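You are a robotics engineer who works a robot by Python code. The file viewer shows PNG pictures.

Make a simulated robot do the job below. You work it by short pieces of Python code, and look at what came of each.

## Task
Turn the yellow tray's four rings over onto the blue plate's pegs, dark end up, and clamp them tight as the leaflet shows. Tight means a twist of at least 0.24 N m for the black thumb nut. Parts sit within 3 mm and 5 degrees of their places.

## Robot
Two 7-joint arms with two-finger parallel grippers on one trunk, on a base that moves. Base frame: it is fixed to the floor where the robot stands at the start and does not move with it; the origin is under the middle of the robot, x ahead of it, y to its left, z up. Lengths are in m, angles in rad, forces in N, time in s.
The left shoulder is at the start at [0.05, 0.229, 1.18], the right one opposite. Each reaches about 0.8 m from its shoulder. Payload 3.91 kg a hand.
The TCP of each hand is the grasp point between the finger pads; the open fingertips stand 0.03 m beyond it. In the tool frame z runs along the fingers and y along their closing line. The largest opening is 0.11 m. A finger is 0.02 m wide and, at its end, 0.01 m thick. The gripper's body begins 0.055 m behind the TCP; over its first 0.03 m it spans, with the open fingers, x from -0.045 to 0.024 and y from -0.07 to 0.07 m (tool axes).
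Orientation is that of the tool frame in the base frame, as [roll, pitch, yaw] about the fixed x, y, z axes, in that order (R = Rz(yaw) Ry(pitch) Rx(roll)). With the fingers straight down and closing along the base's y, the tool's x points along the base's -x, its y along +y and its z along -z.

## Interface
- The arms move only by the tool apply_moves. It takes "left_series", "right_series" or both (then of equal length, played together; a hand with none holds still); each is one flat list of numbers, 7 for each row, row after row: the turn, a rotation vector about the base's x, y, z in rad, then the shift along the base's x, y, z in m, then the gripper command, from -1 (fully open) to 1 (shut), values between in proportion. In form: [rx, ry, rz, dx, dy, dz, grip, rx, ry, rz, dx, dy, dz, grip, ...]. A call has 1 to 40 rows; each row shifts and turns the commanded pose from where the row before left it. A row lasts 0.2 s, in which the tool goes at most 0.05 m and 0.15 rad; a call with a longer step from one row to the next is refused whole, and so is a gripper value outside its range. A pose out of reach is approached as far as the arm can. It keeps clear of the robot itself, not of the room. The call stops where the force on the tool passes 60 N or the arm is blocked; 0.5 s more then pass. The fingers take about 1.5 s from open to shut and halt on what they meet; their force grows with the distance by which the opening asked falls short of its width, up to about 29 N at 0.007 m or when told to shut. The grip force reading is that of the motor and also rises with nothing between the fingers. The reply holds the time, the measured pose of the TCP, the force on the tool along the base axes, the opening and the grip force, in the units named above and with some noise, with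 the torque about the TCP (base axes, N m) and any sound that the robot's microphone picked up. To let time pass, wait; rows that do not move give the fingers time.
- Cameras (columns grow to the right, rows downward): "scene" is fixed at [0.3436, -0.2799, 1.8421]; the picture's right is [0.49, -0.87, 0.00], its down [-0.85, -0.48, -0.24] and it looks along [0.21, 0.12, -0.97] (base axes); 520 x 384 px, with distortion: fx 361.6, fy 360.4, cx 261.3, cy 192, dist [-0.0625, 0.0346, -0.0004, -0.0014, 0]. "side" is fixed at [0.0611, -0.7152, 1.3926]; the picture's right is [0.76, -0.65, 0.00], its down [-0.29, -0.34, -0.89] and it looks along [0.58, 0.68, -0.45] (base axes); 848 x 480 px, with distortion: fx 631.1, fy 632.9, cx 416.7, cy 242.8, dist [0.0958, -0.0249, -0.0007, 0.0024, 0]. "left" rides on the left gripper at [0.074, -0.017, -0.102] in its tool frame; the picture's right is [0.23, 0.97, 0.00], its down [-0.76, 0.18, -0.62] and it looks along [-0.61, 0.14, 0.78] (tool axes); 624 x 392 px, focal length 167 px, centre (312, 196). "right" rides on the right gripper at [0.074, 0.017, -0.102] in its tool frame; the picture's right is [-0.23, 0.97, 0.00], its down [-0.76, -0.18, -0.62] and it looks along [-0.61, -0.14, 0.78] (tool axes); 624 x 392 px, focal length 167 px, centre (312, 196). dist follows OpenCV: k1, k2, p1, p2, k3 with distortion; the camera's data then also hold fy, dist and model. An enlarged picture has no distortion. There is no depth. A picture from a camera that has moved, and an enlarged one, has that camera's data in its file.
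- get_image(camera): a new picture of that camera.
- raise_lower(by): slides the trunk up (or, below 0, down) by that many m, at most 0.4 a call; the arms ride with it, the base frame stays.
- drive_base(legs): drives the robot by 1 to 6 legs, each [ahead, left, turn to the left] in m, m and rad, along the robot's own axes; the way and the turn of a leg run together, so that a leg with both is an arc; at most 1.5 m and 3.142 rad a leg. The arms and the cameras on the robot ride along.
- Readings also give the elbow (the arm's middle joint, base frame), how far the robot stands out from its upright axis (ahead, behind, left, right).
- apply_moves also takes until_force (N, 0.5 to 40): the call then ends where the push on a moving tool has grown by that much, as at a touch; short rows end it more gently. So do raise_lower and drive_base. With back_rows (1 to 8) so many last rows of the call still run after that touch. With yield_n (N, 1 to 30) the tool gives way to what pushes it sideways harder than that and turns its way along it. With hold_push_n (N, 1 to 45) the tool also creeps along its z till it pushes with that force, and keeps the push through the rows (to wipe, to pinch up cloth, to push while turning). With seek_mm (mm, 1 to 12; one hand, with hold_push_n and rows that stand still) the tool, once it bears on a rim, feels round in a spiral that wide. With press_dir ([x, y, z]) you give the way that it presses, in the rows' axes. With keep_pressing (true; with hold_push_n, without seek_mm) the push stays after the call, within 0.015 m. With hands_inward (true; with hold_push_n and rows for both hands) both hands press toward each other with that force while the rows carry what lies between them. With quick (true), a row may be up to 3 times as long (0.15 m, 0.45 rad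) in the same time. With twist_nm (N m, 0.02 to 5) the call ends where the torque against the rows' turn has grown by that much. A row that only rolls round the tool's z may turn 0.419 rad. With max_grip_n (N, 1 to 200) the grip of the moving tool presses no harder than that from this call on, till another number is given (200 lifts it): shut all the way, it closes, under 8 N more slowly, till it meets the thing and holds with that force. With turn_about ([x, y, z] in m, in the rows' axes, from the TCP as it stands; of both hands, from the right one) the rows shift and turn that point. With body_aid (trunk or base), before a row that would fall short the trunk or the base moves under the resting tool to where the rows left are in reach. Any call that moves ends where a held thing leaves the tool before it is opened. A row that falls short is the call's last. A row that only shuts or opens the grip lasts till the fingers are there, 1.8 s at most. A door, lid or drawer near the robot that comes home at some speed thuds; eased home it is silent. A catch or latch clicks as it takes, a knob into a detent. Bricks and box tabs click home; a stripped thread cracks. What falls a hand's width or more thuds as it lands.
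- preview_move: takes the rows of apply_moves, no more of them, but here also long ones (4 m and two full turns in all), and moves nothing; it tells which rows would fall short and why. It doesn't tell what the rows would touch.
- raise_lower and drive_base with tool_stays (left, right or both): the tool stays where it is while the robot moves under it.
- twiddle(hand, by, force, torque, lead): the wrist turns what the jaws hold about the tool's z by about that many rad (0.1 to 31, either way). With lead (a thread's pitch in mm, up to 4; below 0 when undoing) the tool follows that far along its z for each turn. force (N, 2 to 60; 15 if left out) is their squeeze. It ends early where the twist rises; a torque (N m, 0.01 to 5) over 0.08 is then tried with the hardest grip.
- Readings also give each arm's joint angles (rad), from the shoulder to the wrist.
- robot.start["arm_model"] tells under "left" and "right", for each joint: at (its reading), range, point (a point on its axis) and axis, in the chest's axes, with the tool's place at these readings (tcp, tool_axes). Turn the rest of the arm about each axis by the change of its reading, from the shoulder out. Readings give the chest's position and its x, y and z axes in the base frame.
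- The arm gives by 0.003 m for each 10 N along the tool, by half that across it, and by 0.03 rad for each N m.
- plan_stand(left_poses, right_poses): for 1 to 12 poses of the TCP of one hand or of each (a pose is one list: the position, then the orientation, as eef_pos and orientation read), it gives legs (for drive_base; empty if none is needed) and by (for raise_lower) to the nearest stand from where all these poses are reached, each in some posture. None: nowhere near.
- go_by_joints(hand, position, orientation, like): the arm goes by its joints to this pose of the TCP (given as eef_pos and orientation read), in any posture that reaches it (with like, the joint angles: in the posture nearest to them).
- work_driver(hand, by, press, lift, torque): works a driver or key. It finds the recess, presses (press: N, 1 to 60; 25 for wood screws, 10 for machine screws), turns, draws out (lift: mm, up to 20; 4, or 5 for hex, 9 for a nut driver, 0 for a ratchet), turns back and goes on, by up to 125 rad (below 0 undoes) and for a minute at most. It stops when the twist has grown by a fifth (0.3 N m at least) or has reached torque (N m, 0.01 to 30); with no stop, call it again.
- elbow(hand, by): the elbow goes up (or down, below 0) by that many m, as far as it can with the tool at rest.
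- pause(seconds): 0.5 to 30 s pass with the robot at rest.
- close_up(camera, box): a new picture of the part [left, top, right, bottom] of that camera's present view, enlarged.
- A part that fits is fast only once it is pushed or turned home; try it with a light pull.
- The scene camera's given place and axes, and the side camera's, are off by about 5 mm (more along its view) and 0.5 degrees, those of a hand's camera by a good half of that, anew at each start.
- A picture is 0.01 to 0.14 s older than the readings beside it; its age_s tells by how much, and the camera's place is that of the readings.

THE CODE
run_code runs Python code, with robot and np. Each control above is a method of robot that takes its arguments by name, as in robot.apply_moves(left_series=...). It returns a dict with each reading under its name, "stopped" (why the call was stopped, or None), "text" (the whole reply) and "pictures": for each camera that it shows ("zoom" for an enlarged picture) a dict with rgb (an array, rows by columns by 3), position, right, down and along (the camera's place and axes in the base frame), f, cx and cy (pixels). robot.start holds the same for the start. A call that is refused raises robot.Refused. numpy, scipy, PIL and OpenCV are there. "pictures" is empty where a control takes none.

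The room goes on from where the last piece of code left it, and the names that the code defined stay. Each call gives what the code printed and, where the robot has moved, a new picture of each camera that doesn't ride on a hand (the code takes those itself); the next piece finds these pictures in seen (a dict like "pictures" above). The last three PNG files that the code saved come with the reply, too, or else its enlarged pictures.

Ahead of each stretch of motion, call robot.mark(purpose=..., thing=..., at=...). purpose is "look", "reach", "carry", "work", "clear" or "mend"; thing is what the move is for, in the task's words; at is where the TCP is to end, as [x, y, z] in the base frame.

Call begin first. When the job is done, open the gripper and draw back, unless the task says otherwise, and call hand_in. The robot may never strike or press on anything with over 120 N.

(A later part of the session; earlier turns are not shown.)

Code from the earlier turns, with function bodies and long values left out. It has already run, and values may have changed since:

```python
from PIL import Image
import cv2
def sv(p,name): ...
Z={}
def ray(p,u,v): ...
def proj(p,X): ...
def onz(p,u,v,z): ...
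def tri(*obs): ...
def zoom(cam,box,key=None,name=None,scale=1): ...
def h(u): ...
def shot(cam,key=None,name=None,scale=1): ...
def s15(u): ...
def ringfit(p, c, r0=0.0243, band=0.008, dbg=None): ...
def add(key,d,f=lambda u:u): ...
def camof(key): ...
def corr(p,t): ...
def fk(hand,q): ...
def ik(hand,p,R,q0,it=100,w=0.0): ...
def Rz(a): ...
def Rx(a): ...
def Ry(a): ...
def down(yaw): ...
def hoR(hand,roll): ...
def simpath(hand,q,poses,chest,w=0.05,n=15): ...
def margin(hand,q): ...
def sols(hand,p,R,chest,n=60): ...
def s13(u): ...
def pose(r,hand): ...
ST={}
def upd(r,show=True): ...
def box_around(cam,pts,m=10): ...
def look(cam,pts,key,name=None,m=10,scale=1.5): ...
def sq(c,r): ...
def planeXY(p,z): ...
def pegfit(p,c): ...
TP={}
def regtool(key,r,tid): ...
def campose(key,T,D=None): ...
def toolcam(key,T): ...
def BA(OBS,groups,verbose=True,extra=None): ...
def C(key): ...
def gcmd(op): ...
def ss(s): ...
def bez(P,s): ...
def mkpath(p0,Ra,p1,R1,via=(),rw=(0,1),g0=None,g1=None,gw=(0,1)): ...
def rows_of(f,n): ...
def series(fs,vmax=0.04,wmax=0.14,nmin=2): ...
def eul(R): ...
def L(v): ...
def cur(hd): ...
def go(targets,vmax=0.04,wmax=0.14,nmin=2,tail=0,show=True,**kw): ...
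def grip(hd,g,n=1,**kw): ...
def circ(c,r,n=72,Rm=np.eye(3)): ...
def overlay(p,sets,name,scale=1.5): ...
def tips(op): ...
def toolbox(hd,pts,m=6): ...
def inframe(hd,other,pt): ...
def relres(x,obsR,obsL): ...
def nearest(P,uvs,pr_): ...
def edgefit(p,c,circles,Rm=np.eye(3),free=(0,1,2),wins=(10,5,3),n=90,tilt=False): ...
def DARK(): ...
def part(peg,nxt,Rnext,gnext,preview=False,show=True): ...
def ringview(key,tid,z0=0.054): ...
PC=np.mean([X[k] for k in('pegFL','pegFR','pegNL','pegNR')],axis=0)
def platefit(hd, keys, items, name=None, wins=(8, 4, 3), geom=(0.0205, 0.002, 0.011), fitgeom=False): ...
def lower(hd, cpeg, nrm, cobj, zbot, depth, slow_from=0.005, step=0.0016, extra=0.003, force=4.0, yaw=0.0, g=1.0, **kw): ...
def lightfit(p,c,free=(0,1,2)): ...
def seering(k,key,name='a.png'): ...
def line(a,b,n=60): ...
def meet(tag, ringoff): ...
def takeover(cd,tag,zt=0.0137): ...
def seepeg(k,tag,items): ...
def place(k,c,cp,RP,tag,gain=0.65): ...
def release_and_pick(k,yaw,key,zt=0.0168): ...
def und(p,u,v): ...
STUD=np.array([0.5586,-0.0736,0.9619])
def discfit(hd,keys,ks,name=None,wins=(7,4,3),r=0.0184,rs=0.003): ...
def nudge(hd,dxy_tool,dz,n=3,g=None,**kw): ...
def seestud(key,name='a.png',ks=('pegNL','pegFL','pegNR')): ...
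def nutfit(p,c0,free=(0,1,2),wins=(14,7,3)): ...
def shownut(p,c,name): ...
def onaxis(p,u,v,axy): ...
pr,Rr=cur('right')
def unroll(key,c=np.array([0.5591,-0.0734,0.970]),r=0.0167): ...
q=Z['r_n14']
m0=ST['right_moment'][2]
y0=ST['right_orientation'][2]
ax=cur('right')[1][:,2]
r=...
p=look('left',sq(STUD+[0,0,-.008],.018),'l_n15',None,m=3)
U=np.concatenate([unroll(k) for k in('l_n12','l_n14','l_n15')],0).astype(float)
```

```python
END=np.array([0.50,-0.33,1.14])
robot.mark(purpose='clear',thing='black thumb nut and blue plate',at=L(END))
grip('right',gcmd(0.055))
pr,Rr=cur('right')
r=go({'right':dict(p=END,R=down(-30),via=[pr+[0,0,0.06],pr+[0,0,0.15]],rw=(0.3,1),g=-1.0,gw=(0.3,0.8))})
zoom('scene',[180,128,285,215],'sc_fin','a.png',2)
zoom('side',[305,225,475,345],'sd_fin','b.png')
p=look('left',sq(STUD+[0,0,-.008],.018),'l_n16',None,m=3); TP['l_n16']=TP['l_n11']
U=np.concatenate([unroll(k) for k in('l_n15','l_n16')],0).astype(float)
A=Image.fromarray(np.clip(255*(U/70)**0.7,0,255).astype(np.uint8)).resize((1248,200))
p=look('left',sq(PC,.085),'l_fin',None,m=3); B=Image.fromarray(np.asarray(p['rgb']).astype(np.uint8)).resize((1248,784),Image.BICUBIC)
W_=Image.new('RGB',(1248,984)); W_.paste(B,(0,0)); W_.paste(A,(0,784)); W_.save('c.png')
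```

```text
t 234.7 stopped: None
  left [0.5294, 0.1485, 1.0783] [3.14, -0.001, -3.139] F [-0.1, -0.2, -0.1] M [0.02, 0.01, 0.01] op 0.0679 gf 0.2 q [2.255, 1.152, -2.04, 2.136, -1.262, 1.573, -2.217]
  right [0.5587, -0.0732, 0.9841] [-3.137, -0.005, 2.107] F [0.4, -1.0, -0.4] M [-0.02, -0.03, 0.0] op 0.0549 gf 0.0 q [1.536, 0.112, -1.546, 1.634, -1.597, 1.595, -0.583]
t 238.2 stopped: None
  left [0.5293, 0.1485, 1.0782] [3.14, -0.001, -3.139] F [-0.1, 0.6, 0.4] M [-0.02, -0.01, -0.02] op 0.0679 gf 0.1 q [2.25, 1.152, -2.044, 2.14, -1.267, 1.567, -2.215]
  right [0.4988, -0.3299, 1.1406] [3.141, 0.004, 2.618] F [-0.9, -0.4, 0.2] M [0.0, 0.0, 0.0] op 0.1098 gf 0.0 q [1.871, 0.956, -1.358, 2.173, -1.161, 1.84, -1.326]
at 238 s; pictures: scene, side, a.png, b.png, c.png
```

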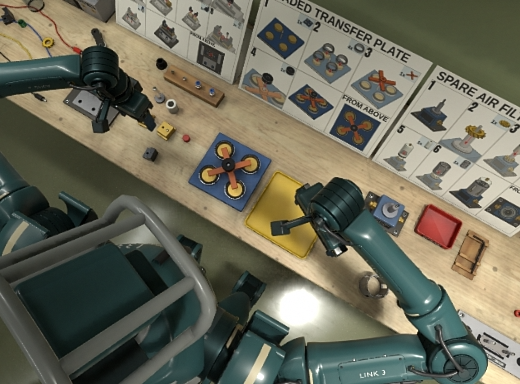

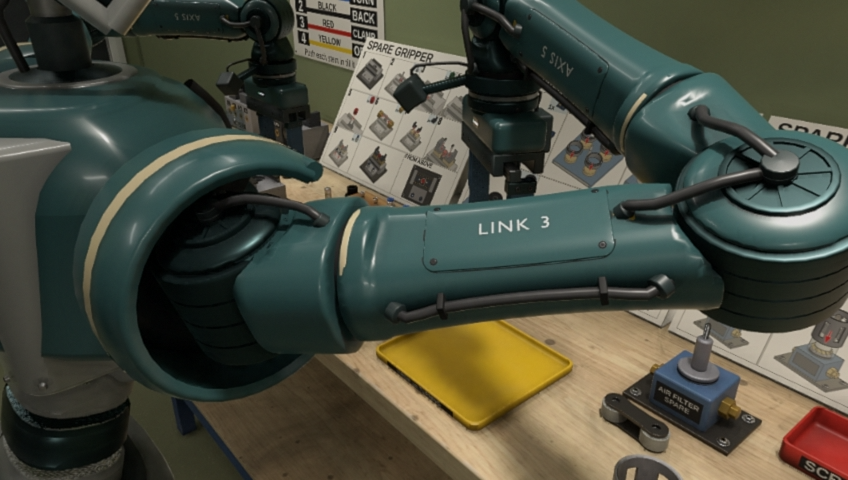

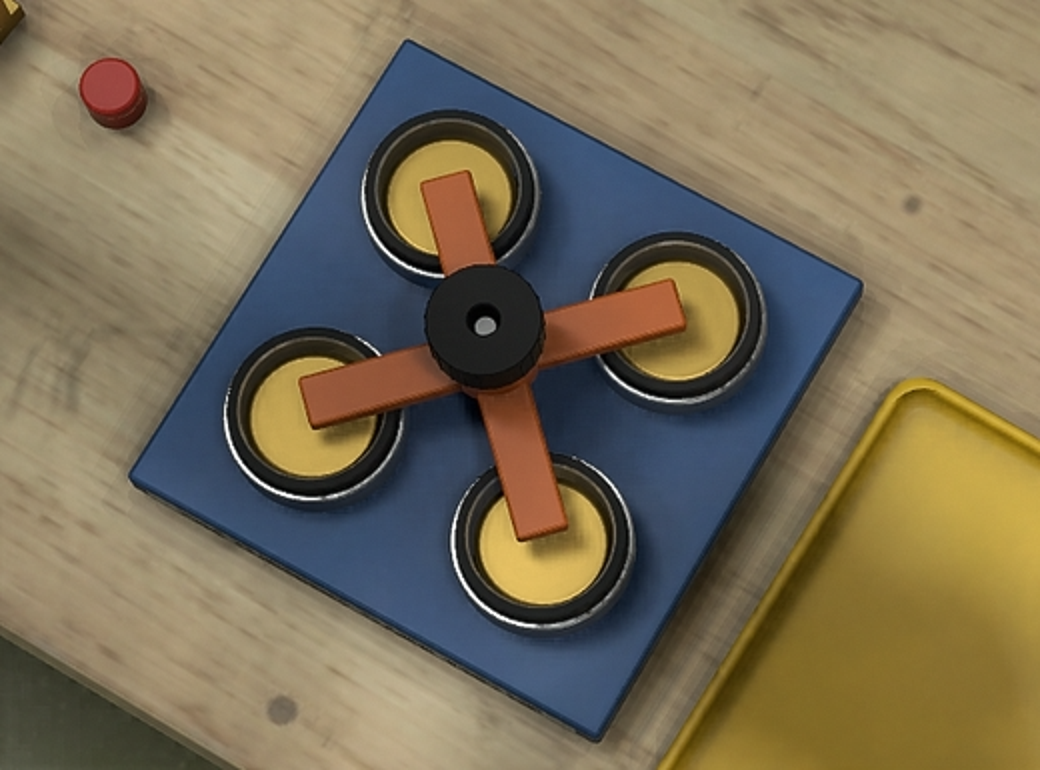

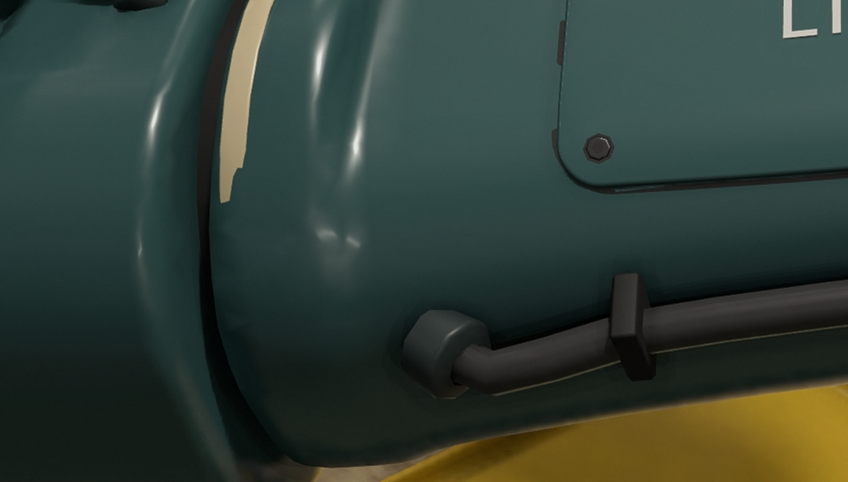

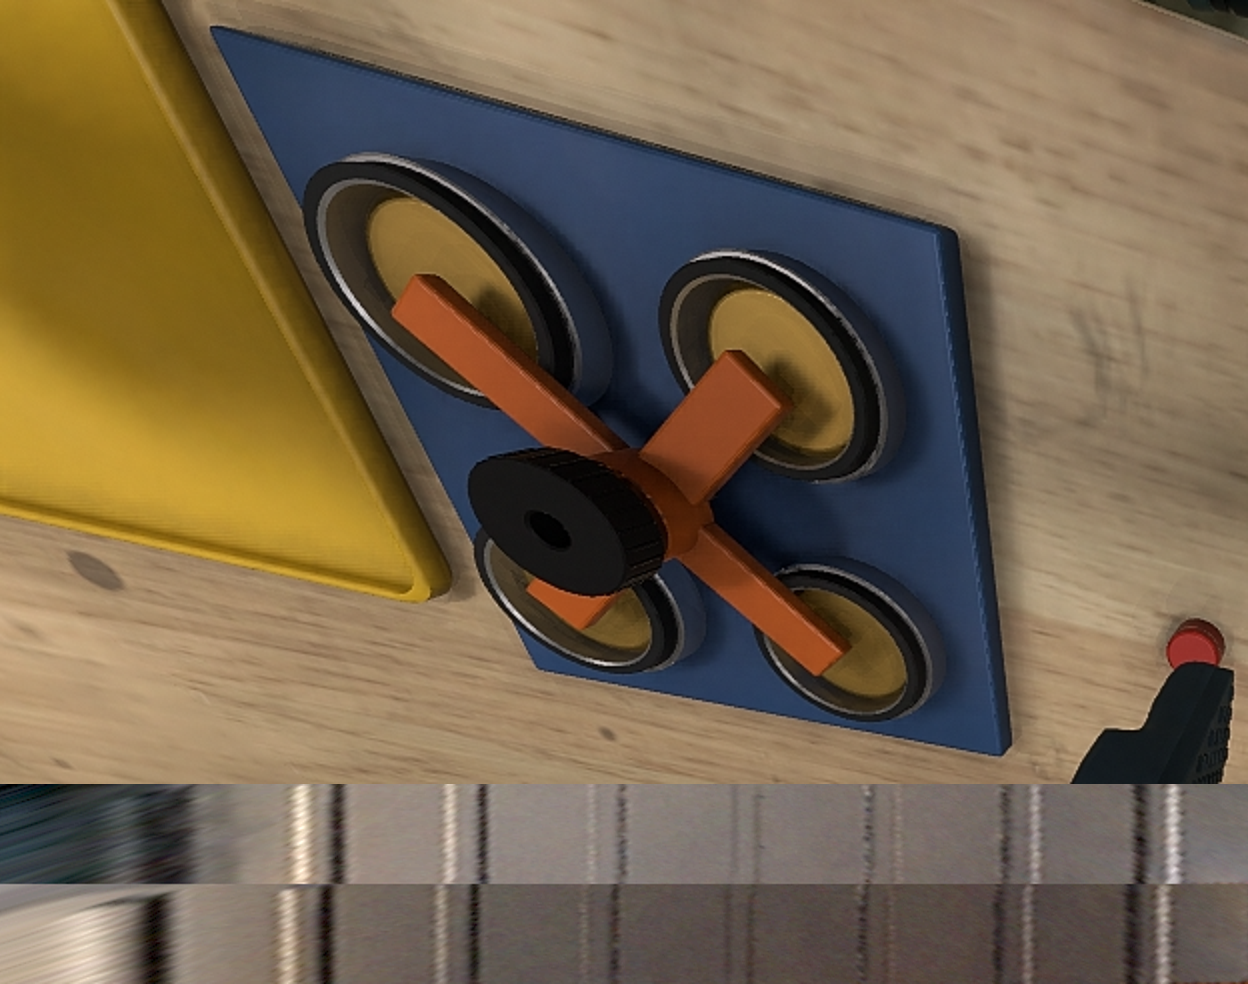

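Request:
hand_in()

```text
Handed in.
```

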